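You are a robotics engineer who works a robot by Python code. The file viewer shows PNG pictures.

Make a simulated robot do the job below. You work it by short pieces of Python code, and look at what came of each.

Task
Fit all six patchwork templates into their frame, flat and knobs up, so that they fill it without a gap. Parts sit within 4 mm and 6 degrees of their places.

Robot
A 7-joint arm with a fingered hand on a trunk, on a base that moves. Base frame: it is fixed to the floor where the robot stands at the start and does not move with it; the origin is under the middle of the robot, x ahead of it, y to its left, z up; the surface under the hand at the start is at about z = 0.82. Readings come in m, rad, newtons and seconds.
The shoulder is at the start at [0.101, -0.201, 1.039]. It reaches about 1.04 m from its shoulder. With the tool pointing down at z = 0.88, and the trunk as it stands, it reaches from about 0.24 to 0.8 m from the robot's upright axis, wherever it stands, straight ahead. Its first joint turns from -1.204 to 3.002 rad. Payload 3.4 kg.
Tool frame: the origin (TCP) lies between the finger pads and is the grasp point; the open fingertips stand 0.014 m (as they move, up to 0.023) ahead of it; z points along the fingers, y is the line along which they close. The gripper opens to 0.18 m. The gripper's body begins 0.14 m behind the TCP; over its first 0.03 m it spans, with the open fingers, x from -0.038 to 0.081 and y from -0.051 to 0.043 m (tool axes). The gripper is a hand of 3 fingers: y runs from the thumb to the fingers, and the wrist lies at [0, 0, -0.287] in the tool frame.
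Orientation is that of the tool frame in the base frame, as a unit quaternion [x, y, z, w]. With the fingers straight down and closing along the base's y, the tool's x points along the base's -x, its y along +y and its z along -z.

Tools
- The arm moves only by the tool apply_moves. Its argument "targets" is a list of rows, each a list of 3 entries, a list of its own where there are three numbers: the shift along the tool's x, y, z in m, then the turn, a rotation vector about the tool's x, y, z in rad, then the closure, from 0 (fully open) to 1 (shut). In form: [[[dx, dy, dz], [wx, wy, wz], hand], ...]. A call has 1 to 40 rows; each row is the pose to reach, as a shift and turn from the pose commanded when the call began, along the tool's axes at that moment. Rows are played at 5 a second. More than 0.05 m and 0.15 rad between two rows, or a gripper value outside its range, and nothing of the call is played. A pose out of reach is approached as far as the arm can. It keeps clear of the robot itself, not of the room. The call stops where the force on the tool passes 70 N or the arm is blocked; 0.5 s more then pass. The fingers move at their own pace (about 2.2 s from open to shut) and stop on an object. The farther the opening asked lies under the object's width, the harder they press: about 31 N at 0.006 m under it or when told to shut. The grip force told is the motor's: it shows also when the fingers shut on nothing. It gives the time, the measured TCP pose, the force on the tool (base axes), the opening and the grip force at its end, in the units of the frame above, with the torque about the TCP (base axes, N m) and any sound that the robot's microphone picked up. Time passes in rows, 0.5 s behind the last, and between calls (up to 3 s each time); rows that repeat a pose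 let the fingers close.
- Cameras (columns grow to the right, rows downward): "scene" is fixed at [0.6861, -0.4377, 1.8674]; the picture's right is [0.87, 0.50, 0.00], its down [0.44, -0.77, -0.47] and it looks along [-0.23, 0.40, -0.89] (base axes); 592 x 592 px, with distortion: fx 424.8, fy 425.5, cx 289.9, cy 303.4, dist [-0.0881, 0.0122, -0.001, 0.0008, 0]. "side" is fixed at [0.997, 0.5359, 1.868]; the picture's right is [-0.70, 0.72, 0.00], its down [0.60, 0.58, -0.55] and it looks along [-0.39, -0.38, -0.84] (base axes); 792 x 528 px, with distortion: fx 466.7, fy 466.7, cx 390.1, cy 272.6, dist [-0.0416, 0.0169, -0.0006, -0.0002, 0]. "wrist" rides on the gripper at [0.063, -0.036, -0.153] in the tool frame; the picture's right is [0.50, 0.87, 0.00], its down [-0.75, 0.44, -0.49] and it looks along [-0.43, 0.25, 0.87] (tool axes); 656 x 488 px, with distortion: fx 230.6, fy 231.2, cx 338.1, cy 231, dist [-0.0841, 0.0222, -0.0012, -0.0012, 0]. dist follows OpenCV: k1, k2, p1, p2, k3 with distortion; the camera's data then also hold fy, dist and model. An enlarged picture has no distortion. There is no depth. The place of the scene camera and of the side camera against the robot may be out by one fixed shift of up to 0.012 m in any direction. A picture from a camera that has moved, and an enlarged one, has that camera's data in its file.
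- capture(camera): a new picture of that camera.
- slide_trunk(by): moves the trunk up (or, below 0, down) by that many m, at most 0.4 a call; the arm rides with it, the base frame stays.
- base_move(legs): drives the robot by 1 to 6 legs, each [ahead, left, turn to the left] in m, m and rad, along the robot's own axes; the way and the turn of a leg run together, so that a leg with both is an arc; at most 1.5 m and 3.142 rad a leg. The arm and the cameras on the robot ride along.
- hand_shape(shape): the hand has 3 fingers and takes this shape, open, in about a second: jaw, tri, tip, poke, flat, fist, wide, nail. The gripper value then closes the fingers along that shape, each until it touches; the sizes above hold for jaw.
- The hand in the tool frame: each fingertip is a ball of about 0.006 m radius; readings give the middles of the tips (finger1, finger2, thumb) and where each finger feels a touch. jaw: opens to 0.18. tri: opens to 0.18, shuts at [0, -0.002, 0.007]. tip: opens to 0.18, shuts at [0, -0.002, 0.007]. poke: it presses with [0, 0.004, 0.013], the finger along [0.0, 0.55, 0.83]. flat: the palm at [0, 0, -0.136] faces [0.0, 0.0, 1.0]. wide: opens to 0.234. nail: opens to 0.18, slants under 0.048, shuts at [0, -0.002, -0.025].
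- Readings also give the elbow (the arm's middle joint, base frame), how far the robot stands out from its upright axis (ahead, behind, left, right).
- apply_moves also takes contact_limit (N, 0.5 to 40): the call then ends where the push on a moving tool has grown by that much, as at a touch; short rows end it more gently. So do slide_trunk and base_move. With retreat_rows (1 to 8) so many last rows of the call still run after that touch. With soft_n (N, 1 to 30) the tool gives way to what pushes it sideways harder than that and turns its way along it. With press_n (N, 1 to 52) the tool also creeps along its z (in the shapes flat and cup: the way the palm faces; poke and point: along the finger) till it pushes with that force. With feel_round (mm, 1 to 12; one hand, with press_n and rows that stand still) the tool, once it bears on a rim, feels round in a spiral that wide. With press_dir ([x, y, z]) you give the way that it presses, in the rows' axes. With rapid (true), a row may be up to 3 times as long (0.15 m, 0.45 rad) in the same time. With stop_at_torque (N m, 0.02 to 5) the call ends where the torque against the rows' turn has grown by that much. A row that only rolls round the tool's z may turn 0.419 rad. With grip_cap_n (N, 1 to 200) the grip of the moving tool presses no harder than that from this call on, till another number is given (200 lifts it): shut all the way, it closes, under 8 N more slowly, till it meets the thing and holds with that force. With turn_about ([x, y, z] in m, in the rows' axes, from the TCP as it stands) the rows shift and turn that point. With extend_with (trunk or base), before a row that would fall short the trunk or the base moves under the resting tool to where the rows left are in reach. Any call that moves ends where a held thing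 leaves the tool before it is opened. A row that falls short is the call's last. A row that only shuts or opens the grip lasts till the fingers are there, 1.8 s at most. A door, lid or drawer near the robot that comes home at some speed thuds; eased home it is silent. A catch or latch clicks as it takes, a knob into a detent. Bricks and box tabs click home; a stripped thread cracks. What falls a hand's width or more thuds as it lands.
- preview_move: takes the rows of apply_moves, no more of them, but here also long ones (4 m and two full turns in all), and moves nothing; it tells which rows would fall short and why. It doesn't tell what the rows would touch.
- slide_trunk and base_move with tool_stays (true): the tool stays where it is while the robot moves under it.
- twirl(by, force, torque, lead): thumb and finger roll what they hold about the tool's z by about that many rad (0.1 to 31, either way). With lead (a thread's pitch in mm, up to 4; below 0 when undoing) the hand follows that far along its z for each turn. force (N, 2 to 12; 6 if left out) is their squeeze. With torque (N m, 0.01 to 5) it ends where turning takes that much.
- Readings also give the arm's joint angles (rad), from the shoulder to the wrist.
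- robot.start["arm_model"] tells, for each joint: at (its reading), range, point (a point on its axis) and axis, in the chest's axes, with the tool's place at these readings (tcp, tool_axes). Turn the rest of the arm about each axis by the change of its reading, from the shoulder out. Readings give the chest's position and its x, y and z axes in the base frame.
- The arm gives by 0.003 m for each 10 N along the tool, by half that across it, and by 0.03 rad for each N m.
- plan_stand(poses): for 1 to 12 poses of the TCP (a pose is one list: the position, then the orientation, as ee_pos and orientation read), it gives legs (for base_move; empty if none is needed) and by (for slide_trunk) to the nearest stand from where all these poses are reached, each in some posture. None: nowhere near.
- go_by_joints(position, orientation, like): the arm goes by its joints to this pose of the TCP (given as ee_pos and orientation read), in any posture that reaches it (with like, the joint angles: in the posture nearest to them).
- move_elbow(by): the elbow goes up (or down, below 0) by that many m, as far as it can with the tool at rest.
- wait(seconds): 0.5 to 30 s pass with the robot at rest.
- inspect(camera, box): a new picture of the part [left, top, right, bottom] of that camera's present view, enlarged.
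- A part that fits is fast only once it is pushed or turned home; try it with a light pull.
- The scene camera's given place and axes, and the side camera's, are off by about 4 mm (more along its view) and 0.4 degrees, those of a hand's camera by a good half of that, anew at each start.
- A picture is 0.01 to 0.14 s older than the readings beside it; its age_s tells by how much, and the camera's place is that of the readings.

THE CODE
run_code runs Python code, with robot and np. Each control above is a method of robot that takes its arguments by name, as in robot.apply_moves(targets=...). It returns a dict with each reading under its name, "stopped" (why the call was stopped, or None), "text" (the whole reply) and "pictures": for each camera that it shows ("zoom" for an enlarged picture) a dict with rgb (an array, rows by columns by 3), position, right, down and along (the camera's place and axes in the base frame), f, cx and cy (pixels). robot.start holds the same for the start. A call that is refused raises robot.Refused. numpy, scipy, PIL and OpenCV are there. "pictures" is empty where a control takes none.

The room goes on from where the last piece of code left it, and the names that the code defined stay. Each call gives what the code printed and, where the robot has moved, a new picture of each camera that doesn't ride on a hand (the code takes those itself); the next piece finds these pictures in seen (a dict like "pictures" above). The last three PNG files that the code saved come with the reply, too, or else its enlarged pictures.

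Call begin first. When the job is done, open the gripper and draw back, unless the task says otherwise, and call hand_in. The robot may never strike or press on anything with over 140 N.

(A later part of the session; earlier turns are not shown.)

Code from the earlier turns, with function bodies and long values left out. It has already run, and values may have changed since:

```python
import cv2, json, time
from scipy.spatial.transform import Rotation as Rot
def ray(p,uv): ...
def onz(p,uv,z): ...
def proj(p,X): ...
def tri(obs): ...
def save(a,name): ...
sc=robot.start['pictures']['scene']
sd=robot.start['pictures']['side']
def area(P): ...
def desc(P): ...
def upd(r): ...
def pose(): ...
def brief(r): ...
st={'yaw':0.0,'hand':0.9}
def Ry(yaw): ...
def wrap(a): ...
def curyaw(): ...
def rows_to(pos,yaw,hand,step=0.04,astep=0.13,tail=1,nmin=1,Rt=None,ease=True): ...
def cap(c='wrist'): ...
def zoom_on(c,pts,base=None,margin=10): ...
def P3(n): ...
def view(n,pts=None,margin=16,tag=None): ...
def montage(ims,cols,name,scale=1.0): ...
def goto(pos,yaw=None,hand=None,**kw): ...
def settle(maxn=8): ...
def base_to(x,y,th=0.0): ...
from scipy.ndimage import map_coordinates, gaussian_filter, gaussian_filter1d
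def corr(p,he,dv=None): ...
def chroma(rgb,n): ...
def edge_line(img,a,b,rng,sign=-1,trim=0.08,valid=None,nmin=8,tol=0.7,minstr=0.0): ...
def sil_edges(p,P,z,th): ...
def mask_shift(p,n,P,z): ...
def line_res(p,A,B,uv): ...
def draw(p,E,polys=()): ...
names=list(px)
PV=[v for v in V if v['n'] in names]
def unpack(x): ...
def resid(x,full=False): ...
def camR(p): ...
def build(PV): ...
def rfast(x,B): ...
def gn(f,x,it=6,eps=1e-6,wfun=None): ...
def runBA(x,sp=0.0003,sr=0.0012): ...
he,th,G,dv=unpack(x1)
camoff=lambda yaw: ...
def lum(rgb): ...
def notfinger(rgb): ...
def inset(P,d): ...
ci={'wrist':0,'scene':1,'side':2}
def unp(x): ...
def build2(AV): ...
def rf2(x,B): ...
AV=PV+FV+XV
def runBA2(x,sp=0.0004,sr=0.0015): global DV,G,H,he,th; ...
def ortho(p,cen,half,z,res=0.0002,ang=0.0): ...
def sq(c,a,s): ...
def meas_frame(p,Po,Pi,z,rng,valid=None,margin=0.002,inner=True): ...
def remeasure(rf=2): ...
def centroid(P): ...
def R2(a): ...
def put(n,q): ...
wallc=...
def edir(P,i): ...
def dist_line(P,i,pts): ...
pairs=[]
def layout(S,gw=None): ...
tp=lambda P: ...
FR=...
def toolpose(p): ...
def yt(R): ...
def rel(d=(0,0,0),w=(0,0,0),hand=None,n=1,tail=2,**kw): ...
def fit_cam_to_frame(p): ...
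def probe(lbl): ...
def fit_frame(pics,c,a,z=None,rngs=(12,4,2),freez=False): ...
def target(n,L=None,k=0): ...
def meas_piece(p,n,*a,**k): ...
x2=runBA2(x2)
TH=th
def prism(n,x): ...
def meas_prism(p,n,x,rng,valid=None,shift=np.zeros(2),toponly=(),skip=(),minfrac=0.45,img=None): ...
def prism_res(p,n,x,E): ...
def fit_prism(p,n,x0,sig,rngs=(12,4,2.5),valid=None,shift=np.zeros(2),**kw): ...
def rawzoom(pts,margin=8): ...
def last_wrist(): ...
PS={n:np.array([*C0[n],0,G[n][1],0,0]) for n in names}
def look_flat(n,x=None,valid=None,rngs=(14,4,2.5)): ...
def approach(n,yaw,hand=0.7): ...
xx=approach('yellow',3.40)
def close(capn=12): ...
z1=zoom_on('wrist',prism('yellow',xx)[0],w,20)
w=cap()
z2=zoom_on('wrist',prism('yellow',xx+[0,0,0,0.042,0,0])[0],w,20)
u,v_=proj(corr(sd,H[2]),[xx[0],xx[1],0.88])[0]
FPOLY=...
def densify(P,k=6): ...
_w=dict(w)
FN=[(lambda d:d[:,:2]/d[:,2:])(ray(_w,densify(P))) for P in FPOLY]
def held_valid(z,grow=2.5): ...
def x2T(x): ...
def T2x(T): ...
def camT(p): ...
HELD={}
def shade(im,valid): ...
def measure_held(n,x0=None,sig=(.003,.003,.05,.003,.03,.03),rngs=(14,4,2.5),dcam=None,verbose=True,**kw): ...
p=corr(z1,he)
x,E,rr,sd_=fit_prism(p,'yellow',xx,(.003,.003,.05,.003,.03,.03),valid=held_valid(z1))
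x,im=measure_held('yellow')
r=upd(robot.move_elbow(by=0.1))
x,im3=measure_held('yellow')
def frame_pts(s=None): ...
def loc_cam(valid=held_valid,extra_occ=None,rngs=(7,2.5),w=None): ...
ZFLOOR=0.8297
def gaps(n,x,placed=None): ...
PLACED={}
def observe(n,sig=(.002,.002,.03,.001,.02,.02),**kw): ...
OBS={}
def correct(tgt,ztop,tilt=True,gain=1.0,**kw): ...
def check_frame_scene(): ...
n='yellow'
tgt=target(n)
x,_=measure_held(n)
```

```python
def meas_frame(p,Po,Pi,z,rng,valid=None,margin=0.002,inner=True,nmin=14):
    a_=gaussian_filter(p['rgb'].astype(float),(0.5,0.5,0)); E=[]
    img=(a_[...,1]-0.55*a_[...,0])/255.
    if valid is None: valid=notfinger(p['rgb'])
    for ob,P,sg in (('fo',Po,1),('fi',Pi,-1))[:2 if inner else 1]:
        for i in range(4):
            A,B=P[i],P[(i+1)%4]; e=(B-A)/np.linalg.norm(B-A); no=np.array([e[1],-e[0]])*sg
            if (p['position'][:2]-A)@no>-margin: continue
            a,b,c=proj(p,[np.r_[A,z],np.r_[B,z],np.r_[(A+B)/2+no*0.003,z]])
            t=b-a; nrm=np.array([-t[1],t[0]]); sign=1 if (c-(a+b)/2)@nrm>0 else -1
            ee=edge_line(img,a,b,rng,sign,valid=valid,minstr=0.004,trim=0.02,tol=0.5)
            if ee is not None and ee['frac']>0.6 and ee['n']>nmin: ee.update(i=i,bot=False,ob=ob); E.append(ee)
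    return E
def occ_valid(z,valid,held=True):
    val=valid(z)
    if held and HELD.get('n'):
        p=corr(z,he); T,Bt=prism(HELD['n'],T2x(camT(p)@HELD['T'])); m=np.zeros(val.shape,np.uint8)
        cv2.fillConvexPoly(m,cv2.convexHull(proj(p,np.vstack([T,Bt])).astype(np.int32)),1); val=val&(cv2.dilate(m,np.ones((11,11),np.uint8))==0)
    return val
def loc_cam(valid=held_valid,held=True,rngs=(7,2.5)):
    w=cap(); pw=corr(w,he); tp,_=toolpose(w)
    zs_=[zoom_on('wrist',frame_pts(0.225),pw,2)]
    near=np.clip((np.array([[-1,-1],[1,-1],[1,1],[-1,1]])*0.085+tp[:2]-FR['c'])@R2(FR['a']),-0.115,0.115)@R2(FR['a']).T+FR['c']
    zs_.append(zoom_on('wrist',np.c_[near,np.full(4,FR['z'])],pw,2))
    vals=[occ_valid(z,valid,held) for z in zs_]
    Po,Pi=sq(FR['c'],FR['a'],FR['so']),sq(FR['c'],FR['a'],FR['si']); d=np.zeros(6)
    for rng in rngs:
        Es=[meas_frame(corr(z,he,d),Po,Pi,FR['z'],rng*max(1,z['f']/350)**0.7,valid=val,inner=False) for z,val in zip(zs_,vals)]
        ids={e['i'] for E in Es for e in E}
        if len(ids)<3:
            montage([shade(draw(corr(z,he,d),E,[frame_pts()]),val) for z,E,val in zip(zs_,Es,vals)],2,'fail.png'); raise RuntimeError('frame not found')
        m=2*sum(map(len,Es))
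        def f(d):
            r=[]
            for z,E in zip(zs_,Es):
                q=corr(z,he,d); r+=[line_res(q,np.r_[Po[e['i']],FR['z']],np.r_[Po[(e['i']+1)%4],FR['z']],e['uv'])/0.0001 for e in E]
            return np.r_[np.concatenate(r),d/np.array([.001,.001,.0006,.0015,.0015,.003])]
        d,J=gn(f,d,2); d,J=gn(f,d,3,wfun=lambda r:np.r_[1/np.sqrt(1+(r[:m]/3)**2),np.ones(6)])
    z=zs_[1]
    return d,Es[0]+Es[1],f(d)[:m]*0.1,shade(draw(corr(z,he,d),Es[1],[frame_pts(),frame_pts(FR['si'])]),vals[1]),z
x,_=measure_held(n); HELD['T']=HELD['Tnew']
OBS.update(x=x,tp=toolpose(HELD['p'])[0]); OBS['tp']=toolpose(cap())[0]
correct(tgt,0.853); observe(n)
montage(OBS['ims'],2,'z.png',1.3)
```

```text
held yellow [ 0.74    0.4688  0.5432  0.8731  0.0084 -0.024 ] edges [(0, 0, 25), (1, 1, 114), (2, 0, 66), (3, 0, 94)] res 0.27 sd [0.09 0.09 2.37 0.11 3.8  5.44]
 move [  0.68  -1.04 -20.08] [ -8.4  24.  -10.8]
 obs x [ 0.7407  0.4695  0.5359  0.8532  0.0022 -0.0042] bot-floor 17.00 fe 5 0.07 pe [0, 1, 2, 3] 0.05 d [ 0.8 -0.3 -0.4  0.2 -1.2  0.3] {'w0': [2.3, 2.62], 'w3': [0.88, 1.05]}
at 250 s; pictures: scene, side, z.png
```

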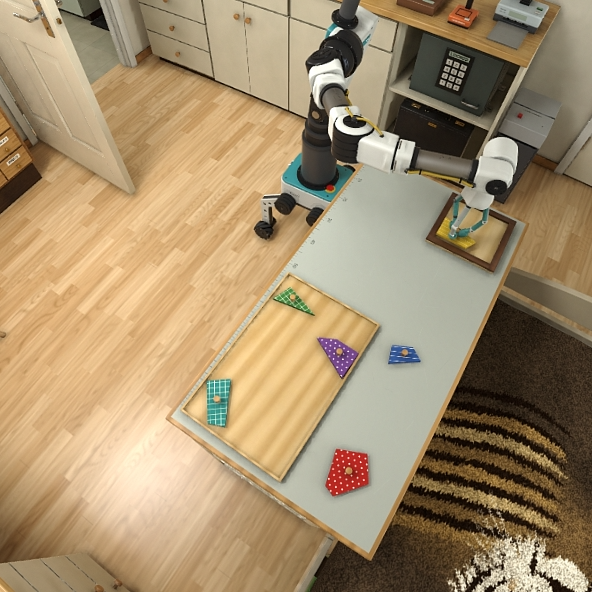

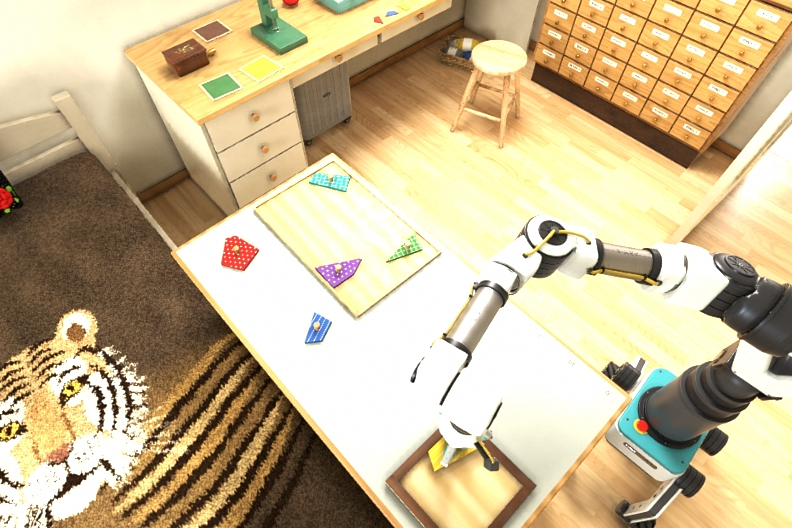

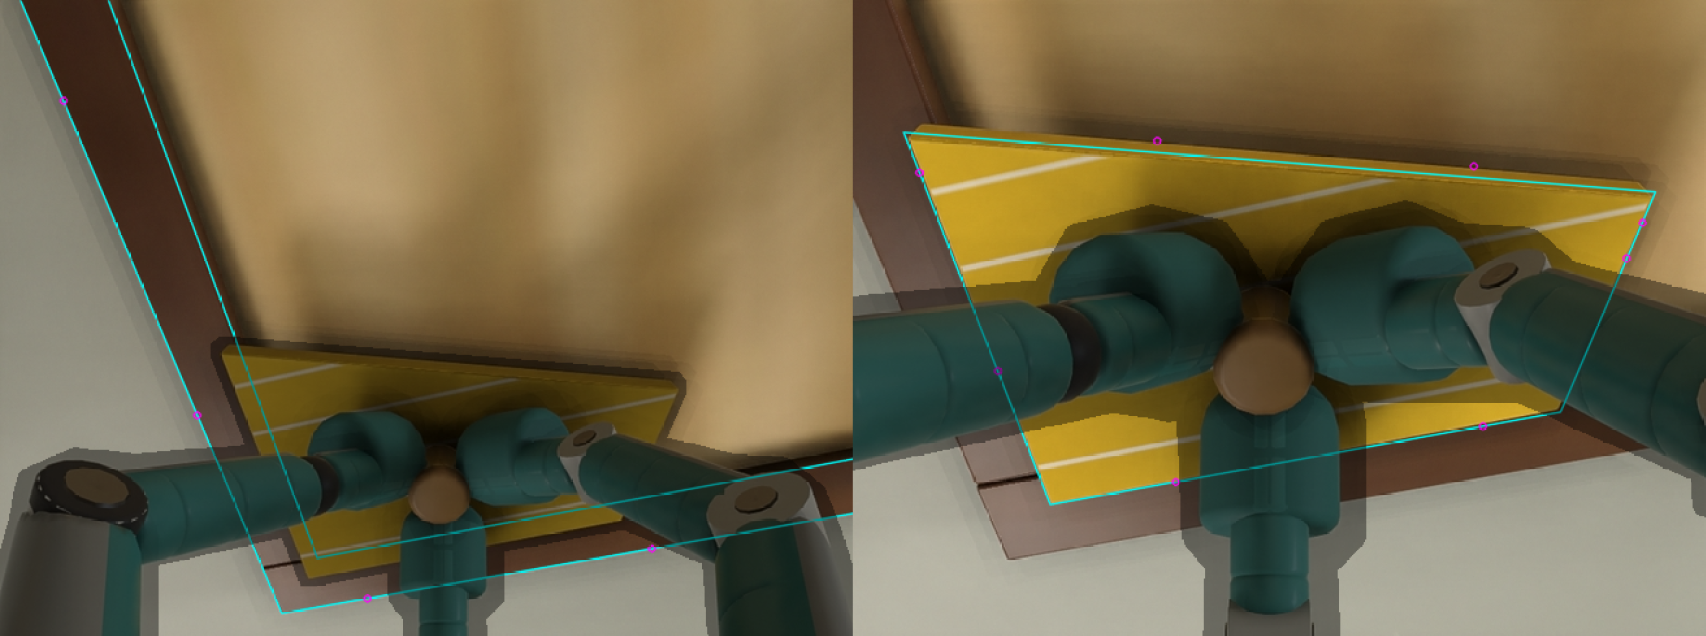

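```python
def meas_prism(p,n,x,rng,valid=None,shift=np.zeros(2),toponly=(),skip=(),minfrac=0.45,fine=None):
    img=chroma(p['rgb'],n); T,Bt=prism(n,x); E=[]; m=len(T)
    lin=p['rgb'].astype(float)/255.
    cen=proj(p,T.mean(0))[0]+shift
    for i in range(m):
        if i in skip: continue
        j=(i+1)%m; no=np.cross(T[j]-T[i],T[i]-Bt[i]); bot=bool((p['position']-T[i])@no<0) if False else None
        nn=np.cross(T[j]-T[i],T[i]-Bt[i]); bot=bool((p['position']-T[i])@nn>0)
        if bot and i in toponly: continue
        if n=='green' and i==0 and not bot: continue
        X=Bt if bot else T; a,b=proj(p,X[[i,j]])+shift
        t=b-a; nrm=np.array([-t[1],t[0]]); sign=1 if (cen-a)@nrm>0 else -1
        e=edge_line(img,a,b,rng,sign,valid=valid,minstr=0.012,tol=0.6)
        if e is None or e['frac']<minfrac or e['n']<12: continue
        if FINE:
            u0,u1=e['uv']; s0,s1=e['s']; aa=u0+(u1-u0)*(0-s0)/(s1-s0); bb=u0+(u1-u0)*(1-s0)/(s1-s0)
            e2=edge_line(lin,aa,bb,2.5,0,valid=valid,minstr=0.012,tol=0.4)
            if e2 is None or e2['frac']<minfrac or e2['n']<12: continue
            e2['bias']=(e2['off']*sign).round(2); e=e2
        e.update(i=i,bot=bot); E.append(e)
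    return E
FINE=True
p=HELD['p']; val=held_valid(p)
x,E,rr,sd_=fit_prism(p,n,OBS['x'],(.002,.002,.03,.003,.05,.05),rngs=(5,4),valid=val); print(x.round(4),rr.round(2),[e['bias'] for e in E])
im=draw(p,E,[prism(n,x)[0]]); save(cv2.resize(im,None,fx=2,fy=2,interpolation=cv2.INTER_CUBIC),'z.png')
for v,d in zip(PV,DV):
    q=corr(v['pic'],he,d); E=meas_prism(q,v['n'],PS[v['n']],3)
    print(v['n'],[(e['i'],int(e['bot']),round(e['bias'].mean(),2)) for e in E])
```

```text
[0.741  0.4687 0.5257 0.852  0.0265 0.0193] [-0.    0.    0.   -0.01 -0.01  0.01 -0.   -0.  ] [array([1.09, 1.08]), array([1.71, 1.71]), array([1.64, 0.87]), array([1.01, 1.95])]
teal [(0, 0, -0.33), (1, 0, 0.61), (2, 0, -0.42), (3, 1, -0.97)]
teal [(0, 0, -0.31), (1, 0, 0.04), (2, 0, -0.34), (3, 1, -0.8)]
teal [(0, 1, 1.58), (1, 0, 0.68), (2, 0, -0.34), (3, 0, -0.3)]
teal [(0, 0, -0.42), (1, 1, 0.28), (2, 0, -0.4), (3, 0, -0.26)]
teal [(0, 0, -0.28), (1, 0, 0.72), (2, 1, -1.15), (3, 0, -0.12)]
teal [(0, 0, -0.3), (1, 0, 0.74), (2, 1, -1.21), (3, 0, -0.22)]
teal [(0, 0, -0.4), (1, 1, 0.26), (2, 0, -0.4), (3, 0, -0.31)]
teal [(0, 1, 1.38), (1, 0, 0.73), (2, 0, -0.32), (3, 0, -0.33)]
teal [(0, 0, -0.3), (1, 0, 0.76), (2, 0, -0.32), (3, 0, -0.3)]
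red [(0, 1, -0.25), (1, 0, 0.03), (2, 0, -0.28), (3, 0, -0.31), (4, 1, -0.52)]
red [(0, 0, -0.26), (1, 1, -0.02), (2, 0, 0.02), (3, 0, -0.44), (4, 0, -0.29)]
red [(0, 0, -0.38), (1, 0, 0.1), (2, 1, 0.1), (3, 0, -0.34), (4, 0, -0.26)]
red [(0, 0, -0.38), (1, 0, -0.34), (2, 0, -0.14), (3, 1, -0.63), (4, 0, -0.19)]
blue [(0, 0, -0.38), (1, 1, 0.27), (2, 1, -0.59), (3, 0, -0.16)]
blue [(0, 0, -0.09), (1, 1, -0.09), (2, 1, -0.53), (3, 0, -0.39)]
blue [(0, 1, -0.35), (1, 0, 0.22), (2, 0, -0.43), (3, 0, -0.27)]
blue [(0, 0, -0.1), (1, 0, -0.32), (2, 0, -0.34), (3, 1, -0.46)]
purple [(0, 0, 1.62), (1, 0, -0.24), (2, 0, -0.27), (3, 1, -0.65)]
purple [(0, 1, 1.38), (1, 0, -0.32), (2, 0, -0.31), (3, 0, -0.24)]
purple [(0, 1, 1.87), (1, 1, -0.8), (2, 0, -0.3), (3, 0, -0.2)]
purple [(0, 0, 1.76), (1, 1, -0.74), (2, 1, -0.86), (3, 0, -0.15)]
green [(0, 1, -0.8), (1, 1, -1.23)]
green [(0, 1, -0.5), (1, 0, -0.58), (2, 0, -0.61)]
green [(1, 0, -0.5), (2, 1, -1.06)]
green [(1, 0, -0.44), (2, 1, -1.14)]
yellow [(0, 0, 0.81), (1, 0, 1.13), (2, 0, 0.76), (3, 1, -0.24)]
yellow [(0, 0, 0.8), (1, 0, 1.12), (2, 0, 0.76), (3, 1, -0.24)]
yellow [(0, 1, 2.28), (1, 0, 1.49), (2, 0, 0.34), (3, 0, 0.82)]
yellow [(0, 0, 0.46), (1, 1, 1.33), (2, 0, 0.5), (3, 0, 0.38)]
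yellow [(0, 0, 0.22), (1, 0, 1.6), (2, 1, 1.88), (3, 0, 0.5)]
at 250 s; pictures: z.png
```

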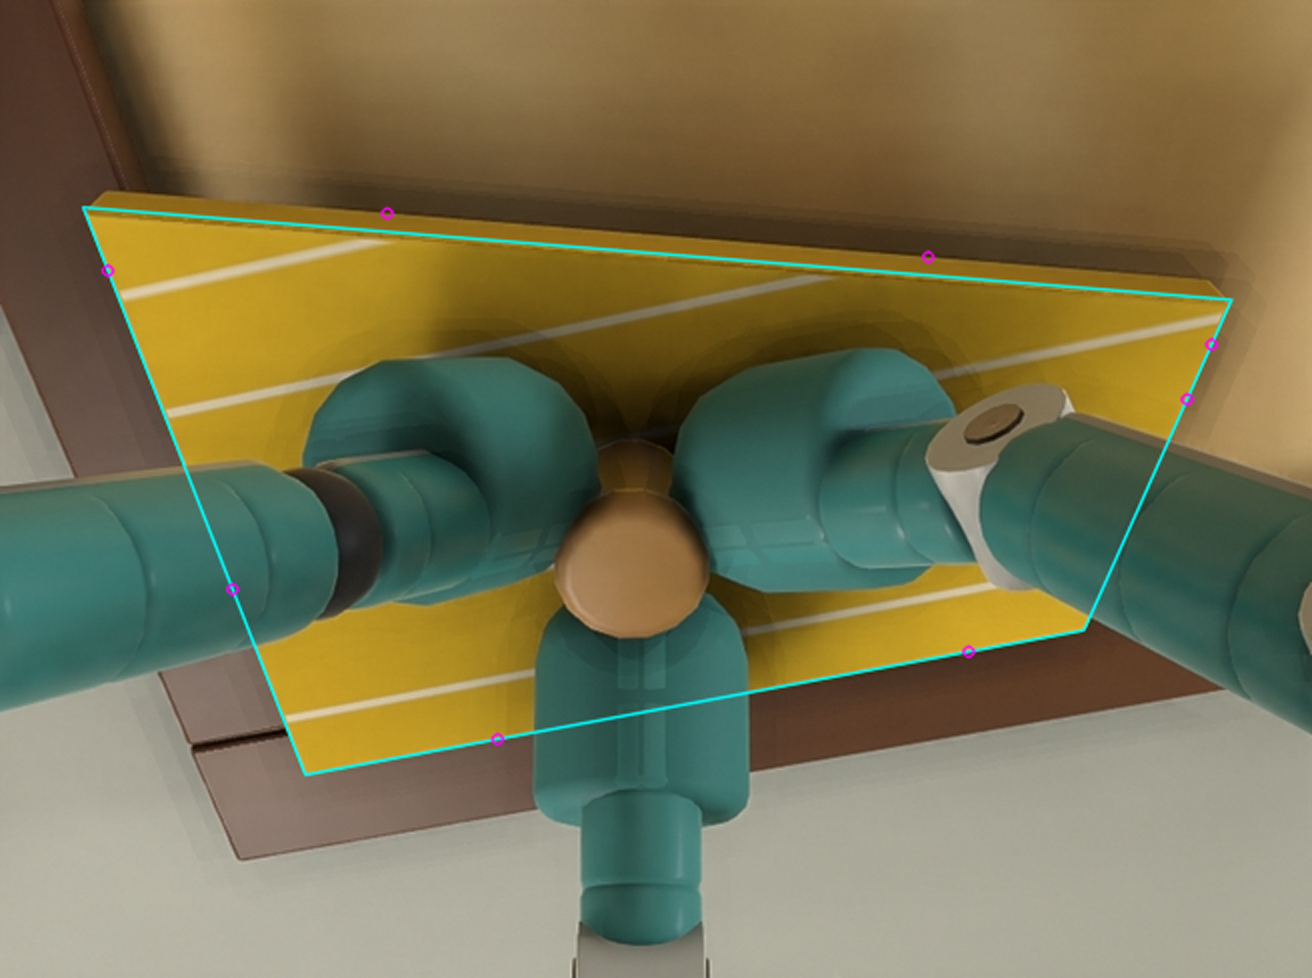

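```python
def meas_prism(p,n,x,rng,valid=None,shift=np.zeros(2),skip=(),minfrac=0.45,Pv=None):
    img=chroma(p['rgb'],n); T,Bt=prism(n,x) if Pv is None else Pv; E=[]; m=len(T)
    lin=p['rgb'].astype(float)/255.
    cen=proj(p,T.mean(0))[0]+shift
    for i in range(m):
        if i in skip: continue
        j=(i+1)%m; nn=np.cross(T[j]-T[i],T[i]-Bt[i]); bot=bool((p['position']-T[i])@nn>0)
        if n=='green' and i==0 and not bot: continue
        X=Bt if bot else T; a,b=proj(p,X[[i,j]])+shift
        t=b-a; nrm=np.array([-t[1],t[0]]); nrm/=np.linalg.norm(nrm); sign=1 if (cen-a)@nrm>0 else -1
        ta,tb=proj(p,T[[i,j]])+shift; wid=abs(((ta+tb)/2-a)@nrm)
        if bot and 0.7<wid<6 and rng<8: continue
        e=edge_line(img,a,b,rng,sign,valid=valid,minstr=0.012,tol=0.6)
        if e is None or e['frac']<minfrac or e['n']<12: continue
        u0,u1=e['uv']; s0,s1=e['s']; aa=u0+(u1-u0)*(0-s0)/(s1-s0); bb=u0+(u1-u0)*(1-s0)/(s1-s0)
        e2=edge_line(lin,aa,bb,2.5,0,valid=valid,minstr=0.008,tol=0.4)
        if e2 is None or e2['frac']<minfrac or e2['n']<12 or np.abs(e2['off']).max()>2.4: continue
        e2.update(i=i,bot=bot,ob=n); E.append(e2)
        if bot and wid>=6 and rng<8 and not(n=='green' and i==0):
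            da=((aa-a)@nrm)*nrm; db=((bb-b)@nrm)*nrm
            e3=edge_line(lin,ta+da,tb+db,2.5,0,valid=valid,minstr=0.012,tol=0.4)
            if e3 is not None and e3['frac']>0.6 and e3['n']>20 and np.abs(e3['off']).max()<2.4: e3.update(i=i,bot=False,ob=n,inner=True); E.append(e3)
    return E
for it in range(2):
    for v,d in zip(AV,DV):
        if v['n'] in names:
            P,z_=G[v['n']]; m_=len(P)
            v['E']=meas_prism(corr(v['pic'],H[ci[v['cam']]],d),v['n'],None,4,Pv=(np.c_[P,np.full(m_,z_)],np.c_[P,np.full(m_,z_-th)]))
    if it==0: print([(v['n'][0],[(e['i'],int(e['bot']),int(e.get('inner',0))) for e in v['E']]) for v in PV[::3]])
    x2=runBA2(x2)
```

```text
[('t', [(0, 0, 0), (1, 0, 0), (2, 0, 0)]), ('t', [(0, 0, 0), (1, 1, 0), (2, 0, 0), (3, 0, 0)]), ('t', [(0, 0, 0), (2, 0, 0), (3, 0, 0)]), ('r', [(1, 0, 0), (2, 0, 0), (3, 0, 0)]), ('r', [(0, 0, 0), (1, 0, 0), (2, 0, 0), (4, 0, 0)]), ('b', [(0, 1, 0), (0, 0, 1), (1, 0, 0), (2, 0, 0), (3, 0, 0)]), ('p', [(1, 0, 0), (2, 0, 0), (3, 0, 0)]), ('g', []), ('g', [(1, 0, 0)]), ('y', [(1, 0, 0), (2, 0, 0), (3, 0, 0)])]
H [[ 0.26 -2.02 -1.41  0.02  2.23 -2.46]
 [ 1.46  6.38 -6.45 -3.35  1.19 -1.37]
 [-2.31 -3.19  3.97 -1.39 -1.86  0.38]] th 0.007483761908202699 mad mm 0.013844367228880739 sd [0.17 1.38 2.44 0.63 0.63 0.56 0.77 1.51 2.5  0.67 0.63 0.35 0.76 1.74 2.37 0.68 0.59 0.39 0.06 2.8  2.8  2.8  2.8  2.81 2.81 2.81]
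dv rms [0.34 0.37 0.38 0.99 1.08 0.72]
outl [((37, 'wrist', 'fo', 1, 0), 0.26)]
yellow 0.8269 [ 40.61 118.33  70.85  95.25] [116.28  80.64  73.1   89.98]
green 0.8331 [109.51  60.55 125.16] [28.93 90.03 61.04]
purple 0.8331 [ 82.81  67.39  54.11 127.93] [ 63.74  89.99 151.05  55.22]
blue 0.827 [85.64 42.51 55.3  52.78] [ 70.75  71.08 118.93  99.24]
teal 0.8335 [ 43.25 121.2   60.77 107.05] [106.93  82.28  80.79  90.  ]
red 0.8274 [28.81 86.28 67.79 74.37 87.33] [124.73 109.03 109.19  97.71  99.34]
fo 0.836 [219.77 219.94 219.38 220.3 ] [89.93 89.97 90.12 89.98]
fi 0.836 [181.91 180.82 181.81 180.54] [89.94 90.02 89.89 90.14]
H [[ 0.24 -2.09 -1.45 -0.23  2.28 -2.46]
 [ 1.32  6.24 -6.41 -3.47  1.31 -1.44]
 [-2.4  -3.24  3.98 -1.44 -1.8   0.33]] th 0.007505957453025682 mad mm 0.01521194624891274 sd [0.17 1.38 2.44 0.62 0.62 0.54 0.76 1.5  2.5  0.66 0.62 0.34 0.71 1.73 2.37 0.66 0.56 0.38 0.05 2.8  2.8  2.8  2.8  2.81 2.81 2.81]
dv rms [0.34 0.39 0.39 0.98 1.08 0.72]
outl [((37, 'wrist', 'fo', 1, 0), 0.26)]
yellow 0.827 [ 40.59 118.3   70.83  95.24] [116.26  80.66  73.09  89.98]
green 0.8331 [109.47  60.56 125.14] [28.94 90.04 61.02]
purple 0.8331 [ 82.74  67.42  53.95 127.83] [ 63.72  89.99 151.04  55.25]
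blue 0.827 [85.65 42.53 55.3  52.79] [ 70.75  71.07 118.93  99.24]
teal 0.8334 [ 43.27 121.24  60.79 107.08] [106.93  82.27  80.8   90.  ]
red 0.8274 [28.81 86.27 67.79 74.37 87.33] [124.73 109.03 109.19  97.71  99.34]
fo 0.8361 [219.75 219.94 219.37 220.3 ] [89.93 89.97 90.12 89.98]
fi 0.8361 [181.95 180.84 181.85 180.57] [89.94 90.03 89.89 90.14]
at 250 s; pictures: none, as the robot has not moved
```

```python
TH=th; FR['z']=G['fo'][1]; FR['so']=0.21985; FR['si']=0.1813
C0={n:centroid(G[n][0]) for n in names}; M={n:G[n][0]-C0[n] for n in names}
PS={n:np.array([*C0[n],0,G[n][1],0,0]) for n in names}
LQ=layout(FR['si']); LQ2=layout(FR['si'],0.0006)
n='yellow'; tgt=target(n); t1=tgt+np.r_[R2(FR['a'])@[0.0012,0.0012],0]
observe(n,sig=(.002,.002,.03,.003,.05,.05)); observe(n)
correct(t1,0.8475); observe(n); correct(t1,0.8465); observe(n)
montage(OBS['ims'],2,'z.png',1.3)
```

```text
gap 1.0970446771584312 res [ 0.01  0.02 -0.01 -0.02 -0.03 -0.01 -0.02  0.   -0.    0.04  0.02  0.   -0.04 -0.03  0.02  0.02  0.03  0.02 -0.01 -0.03  0.02  0.01 -0.01 -0.01 -0.02 -0.01
  0.   -0.01  0.03  0.05 -0.02 -0.   -0.03  0.01 -0.01 -0.07  0.04  0.04]
gap 1.6937680587933328 res [ 0.13  0.01  0.15  0.04  0.   -0.03  0.08  0.07 -0.02 -0.02  0.01 -0.03 -0.07 -0.04  0.12  0.12 -0.04 -0.04  0.03  0.11  0.1   0.15 -0.05  0.01 -0.06 -0.05
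 -0.1  -0.08  0.11  0.13 -0.04 -0.04 -0.1  -0.09 -0.04 -0.18  0.12  0.08]
 obs x [0.741  0.4689 0.5262 0.8525 0.0245 0.0192] bot-floor 15.27 fe 5 0.07 pe [0, 1, 1, 2, 3] 0.06 d [ 0.8 -0.1 -0.5 -0.1 -1.1  0.7] {'w0': [2.51, 1.85], 'w3': [1.84, 1.3]}
 obs x [0.741  0.4689 0.5259 0.8525 0.0253 0.0198] bot-floor 15.28 fe 5 0.07 pe [0, 1, 1, 2, 3] 0.07 d [ 0.8 -0.1 -0.5 -0.1 -1.1  0.7] {'w0': [2.51, 1.83], 'w3': [1.87, 1.31]}
 move [ 0.    0.14 -4.92] [-25.3 -19.8   6.1]
 obs x [0.742  0.4687 0.5351 0.8482 0.0013 0.0054] bot-floor 11.04 fe 5 0.08 pe [0, 1, 1, 2, 3] 0.08 d [ 0.1  1.4 -0.4  0.7 -0.5  1. ] {'w0': [1.94, 2.11], 'w3': [2.47, 2.58]}
 move [-0.75 -0.1  -1.74] [-1.3 -5.4 -3.1]
 obs x [ 0.7407  0.4681  0.535   0.8465 -0.0011 -0.005 ] bot-floor 9.27 fe 5 0.09 pe [0, 1, 1, 2, 3] 0.08 d [-0.9  0.7  0.   0.2 -0.4 -0.4] {'w0': [1.33, 1.49], 'w3': [1.2, 1.3]}
at 252 s; pictures: scene, side, z.png
```

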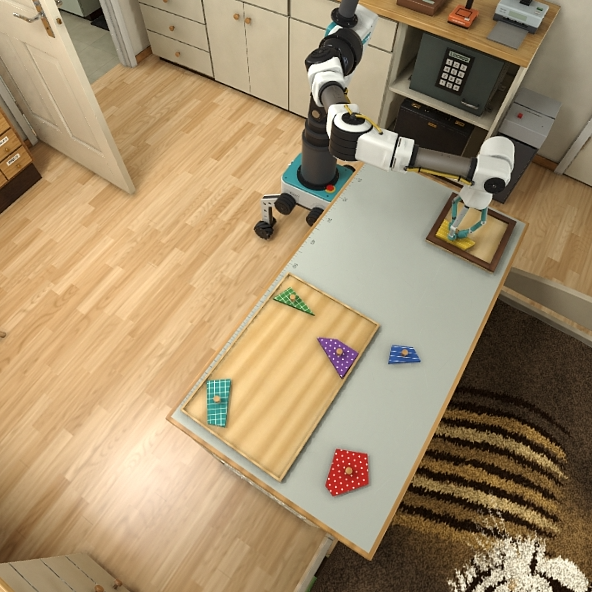

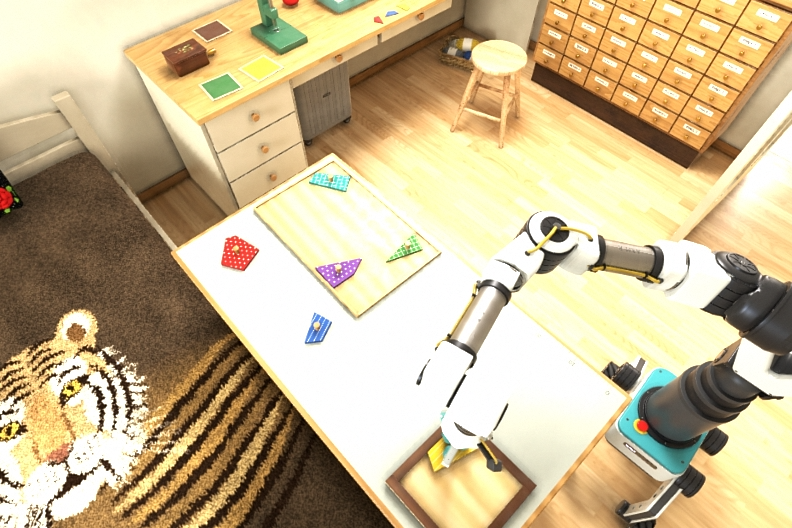

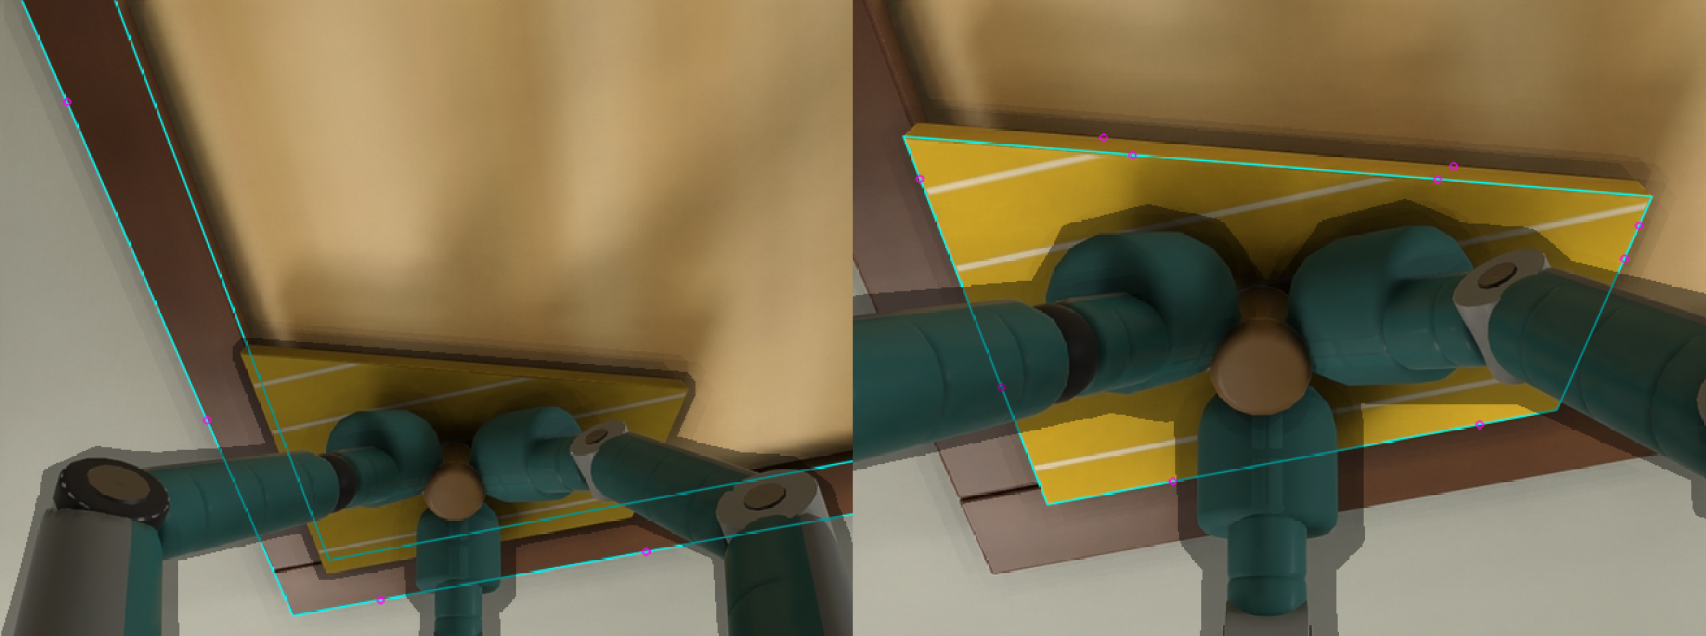

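```python
def force():
    r=rel(tail=3); return np.array(r.get('mean force',r['contact_force']))
r=rel((0,0,-0.006),n=6,tail=1,contact_limit=2.5); print(r['stopped'],r['contact_force']); observe(n)
r=rel((0,0,-0.007),n=14,tail=1,contact_limit=2.5); print(r['stopped'],r['contact_force'],r.get('mean force')); observe(n)
print(force())
montage(OBS['ims'],2,'z.png',1.3)
```

```text
None [0.3, 1.0, -0.3]
 obs x [ 0.7405  0.4685  0.5349  0.8409 -0.0007 -0.005 ] bot-floor 3.71 fe 5 0.13 pe [0, 1, 1, 2, 3] 0.09 d [-0.5 -0.  -0.2 -0.1 -0.6  1.4] {'w0': [1.67, 1.82], 'w3': [0.98, 1.07]}
stopped in row 13: the force on the tool changed by as much as was asked; the commanded pose now lies on the row's line, as far along as the tool got [-0.2, -0.3, 1.2] None
 obs x [ 0.7404  0.4685  0.5696  0.8379 -0.0959 -0.0551] bot-floor 0.70 fe 5 0.09 pe [0, 1, 2, 3] 0.76 d [-0.1  0.5 -0.1 -0.  -0.4  0.6] {'w0': [0.04, 3.75], 'w3': [-0.39, 1.97]}
[ 0.57 -0.23  1.2 ]
at 258 s; pictures: scene, side, z.png
```

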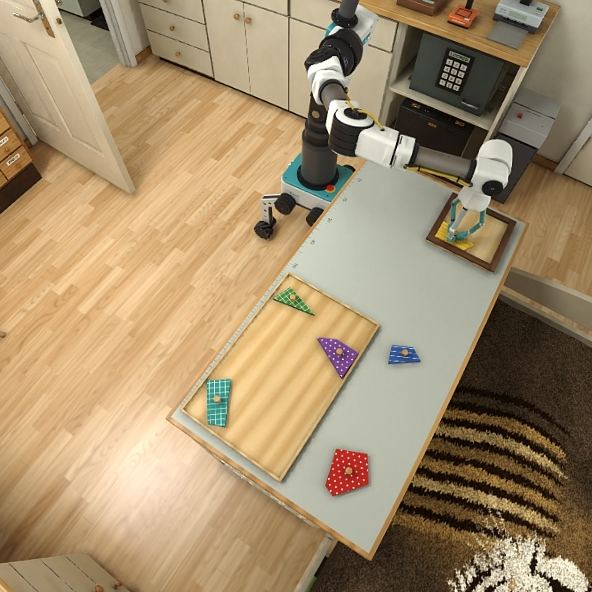

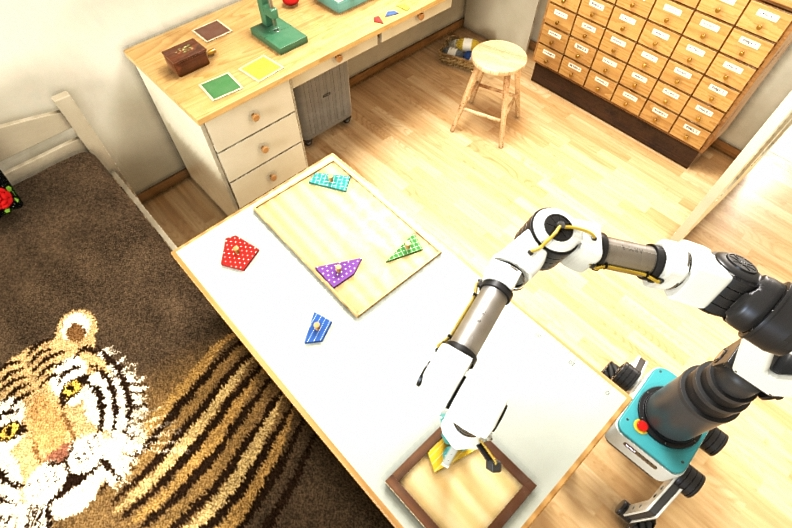

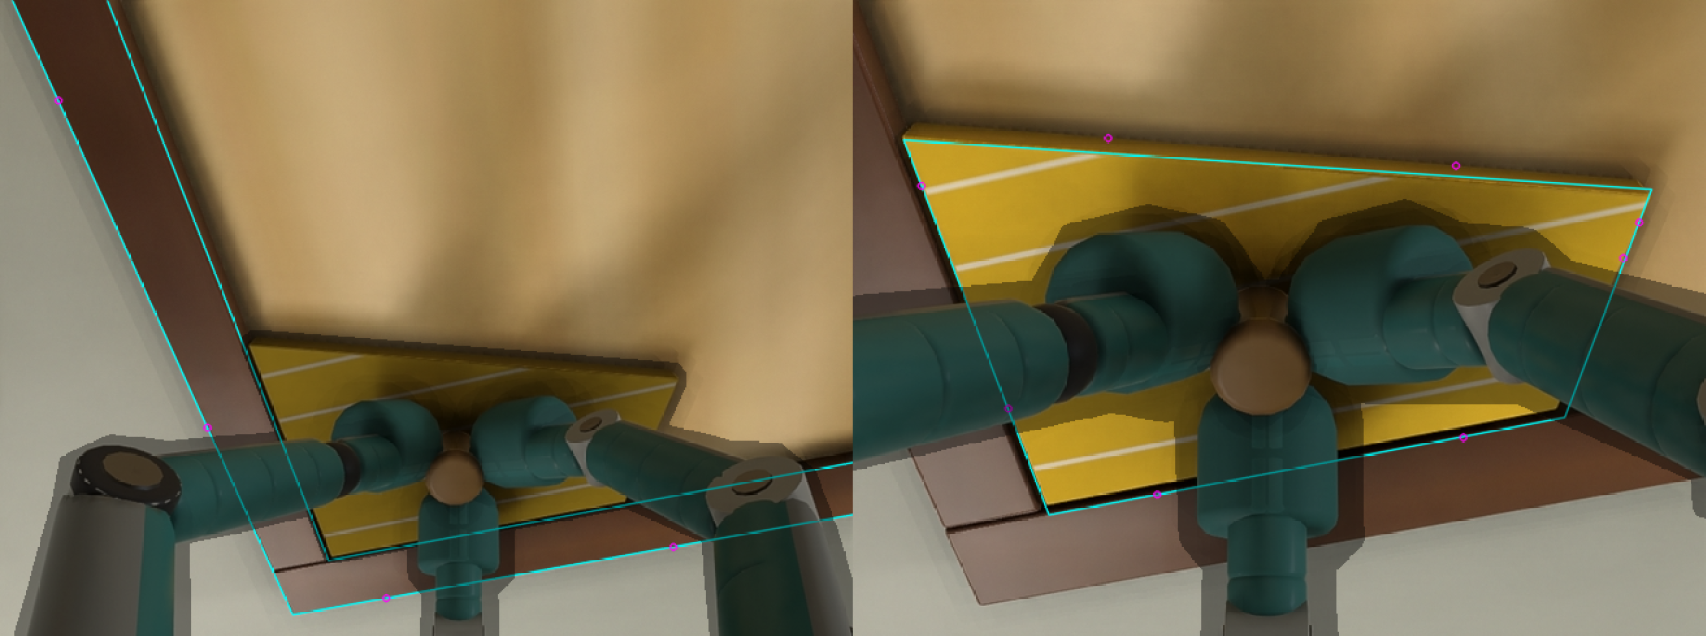

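```python
def chroma2(rgb,n,den=250):
    a=gaussian_filter(rgb.astype(float),(0.7,0.7,0)); R_,G_,B=a[...,0],a[...,1],a[...,2]; s=(R_+G_+B+den)/2
    return {'teal':(G_+0.3*B-1.3*R_)/s,'green':(G_-R_)/s,'purple':(B-G_)/s,'blue':(B-R_)/s,'red':(R_-1.6*G_)/s,'yellow':(0.5*(R_+G_)-2*B)/s}[n]
MODE={'top':False}
def meas_prism(p,n,x,rng,valid=None,shift=np.zeros(2),skip=(),minfrac=0.45,Pv=None):
    img=chroma2(p['rgb'],n); T,Bt=prism(n,x) if Pv is None else Pv; E=[]; m=len(T)
    lin=p['rgb'].astype(float)/255.
    cen=proj(p,T.mean(0))[0]+shift
    for i in range(m):
        if i in skip: continue
        j=(i+1)%m; nn=np.cross(T[j]-T[i],T[i]-Bt[i]); bot=bool((p['position']-T[i])@nn>0)
        ta,tb=proj(p,T[[i,j]])+shift; ba,bb_=proj(p,Bt[[i,j]])+shift
        t=tb-ta; nrm=np.array([-t[1],t[0]]); nrm/=np.linalg.norm(nrm); sign=1 if (cen-ta)@nrm>0 else -1
        wid=abs(((ba+bb_)/2-ta)@nrm) if bot else 0
        if n=='green' and i==0 and (not bot or MODE['top'] or wid<6): continue
        if wid<=0.7 or (MODE['top'] and i in MODE.get('closed',range(9))): cands=[(False,ta,tb,rng)]
        elif rng>=8: cands=[(True,(ba+ta)/2,(bb_+tb)/2,rng)] 
        elif wid<6: continue
        else: cands=[(True,ba,bb_,min(rng,wid/2)),(False,ta,tb,min(rng,wid/2))]
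        for b_,a,b,rg in cands:
            if n=='green' and i==0 and not b_: continue
            inner=(not b_) and wid>0.7
            if inner and not MODE['top']: aa,bb=a,b
            else:
                e=edge_line(img,a,b,rg,sign,valid=valid,minstr=0.006,tol=0.6)
                if e is None or e['frac']<minfrac or e['n']<12 or np.abs(e['off']).max()>rg-0.1: continue
                u0,u1=e['uv']; s0,s1=e['s']; aa=u0+(u1-u0)*(0-s0)/(s1-s0); bb=u0+(u1-u0)*(1-s0)/(s1-s0)
            e2=edge_line(lin,aa,bb,2.0,0,valid=valid,minstr=0.010,tol=0.4)
            if e2 is None or e2['frac']<minfrac or e2['n']<12 or np.abs(e2['off']).max()>1.9: continue
            e2.update(i=i,bot=b_,ob=n); E.append(e2)
    return E
xg=np.array([0.7405,0.4685,0.5349,0.8360,0,0]); 
HELD['T']=np.linalg.inv(camT(HELD['p']))@x2T(xg)
observe(n); observe(n)
montage(OBS['ims'],2,'z.png',1.3)
```

```text
obs x [ 0.7407  0.4685  0.5378  0.8367 -0.007  -0.0043] bot-floor -0.52 fe 5 0.10 pe [0, 1, 1, 2, 3] 0.09 d [-1.   0.9  0.1  0.1  0.3  2.3] {'w0': [1.58, 2.02], 'w3': [1.0, 1.3]}
 obs x [ 0.7407  0.4685  0.5379  0.8367 -0.0073 -0.0045] bot-floor -0.54 fe 5 0.09 pe [0, 1, 1, 2, 3] 0.10 d [-1.   0.9  0.1  0.1  0.2  2.3] {'w0': [1.59, 2.03], 'w3': [0.98, 1.29]}
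at 258 s; pictures: z.png
```

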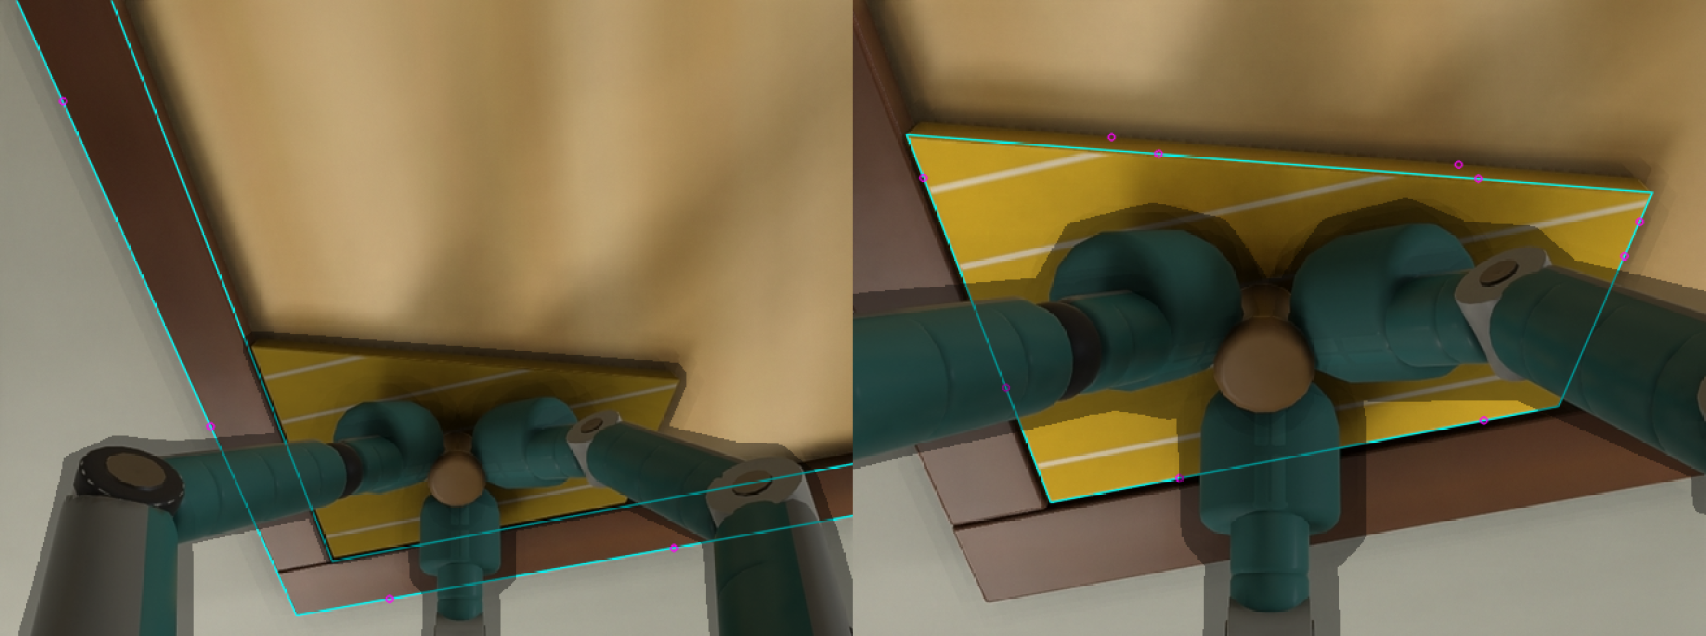

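```python
ZFLOOR=0.829; ZTOP=ZFLOOR+TH
LQ3=layout(FR['si'],0.0003)
def nudge(n,tgt,its=4,tolp=0.00025,tola=0.004,**kw):
    for k in range(its):
        x=OBS['x']; e=tgt[:2]-x[:2]; a=wrap(tgt[2]-x[2])
        if np.linalg.norm(e)<tolp and abs(a)<tola: break
        print(' nudge',(e*1000).round(2),round(a*1000,1))
        r=rel((e[0],e[1],0),(0,0,a if abs(a)>0.002 else 0),n=3,tail=3); print(' F',r.get('mean force'))
        observe(n,**kw)
tg=target('yellow',LQ3); nudge('yellow',tg,3)
montage(OBS['ims'],2,'z.png',1.3)
```

```text
gap 2.055517964307864 res [ 0.2   0.01  0.24  0.08  0.02 -0.04  0.14  0.11 -0.03 -0.06  0.   -0.05 -0.08 -0.05  0.18  0.18 -0.07 -0.08  0.05  0.19  0.15  0.23 -0.07  0.01 -0.08 -0.08
 -0.16 -0.12  0.16  0.18 -0.06 -0.06 -0.15 -0.15 -0.07 -0.25  0.17  0.1 ]
 nudge [-0.78 -1.37] -6.6
 F [-0.31, 0.56, 0.2]
 obs x [ 0.7399  0.4675  0.5323  0.8369 -0.0184 -0.0118] bot-floor 0.35 fe 5 0.08 pe [0, 1, 1, 2] 0.05 d [-0.3  0.3 -0.5 -0.3 -0.   0.2] {'w0': [0.74, 0.65], 'w3': [0.51, 0.41]}
 nudge [-0.02 -0.29] -1.0
 F [0.11, 0.78, -0.05]
 obs x [ 0.7398  0.4671  0.5363  0.8371 -0.0171 -0.0053] bot-floor 0.63 fe 5 0.09 pe [0, 1, 1] 0.04 d [-0.3  0.3 -0.5 -0.3 -0.1  0.2] {'w0': [0.22, 0.52], 'w3': [0.21, 0.4]}
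 nudge [0.12 0.03] -5.0
 F [-1.23, 1.32, 0.7]
 obs x [ 0.74    0.4673  0.5386  0.837  -0.0206 -0.0129] bot-floor 0.46 fe 5 0.08 pe [0, 1, 1, 2] 0.05 d [-0.7  0.1 -0.1  0.  -0.4  0.4] {'w0': [0.27, 0.79], 'w3': [0.37, 0.71]}
at 262 s; pictures: scene, side, z.png
```

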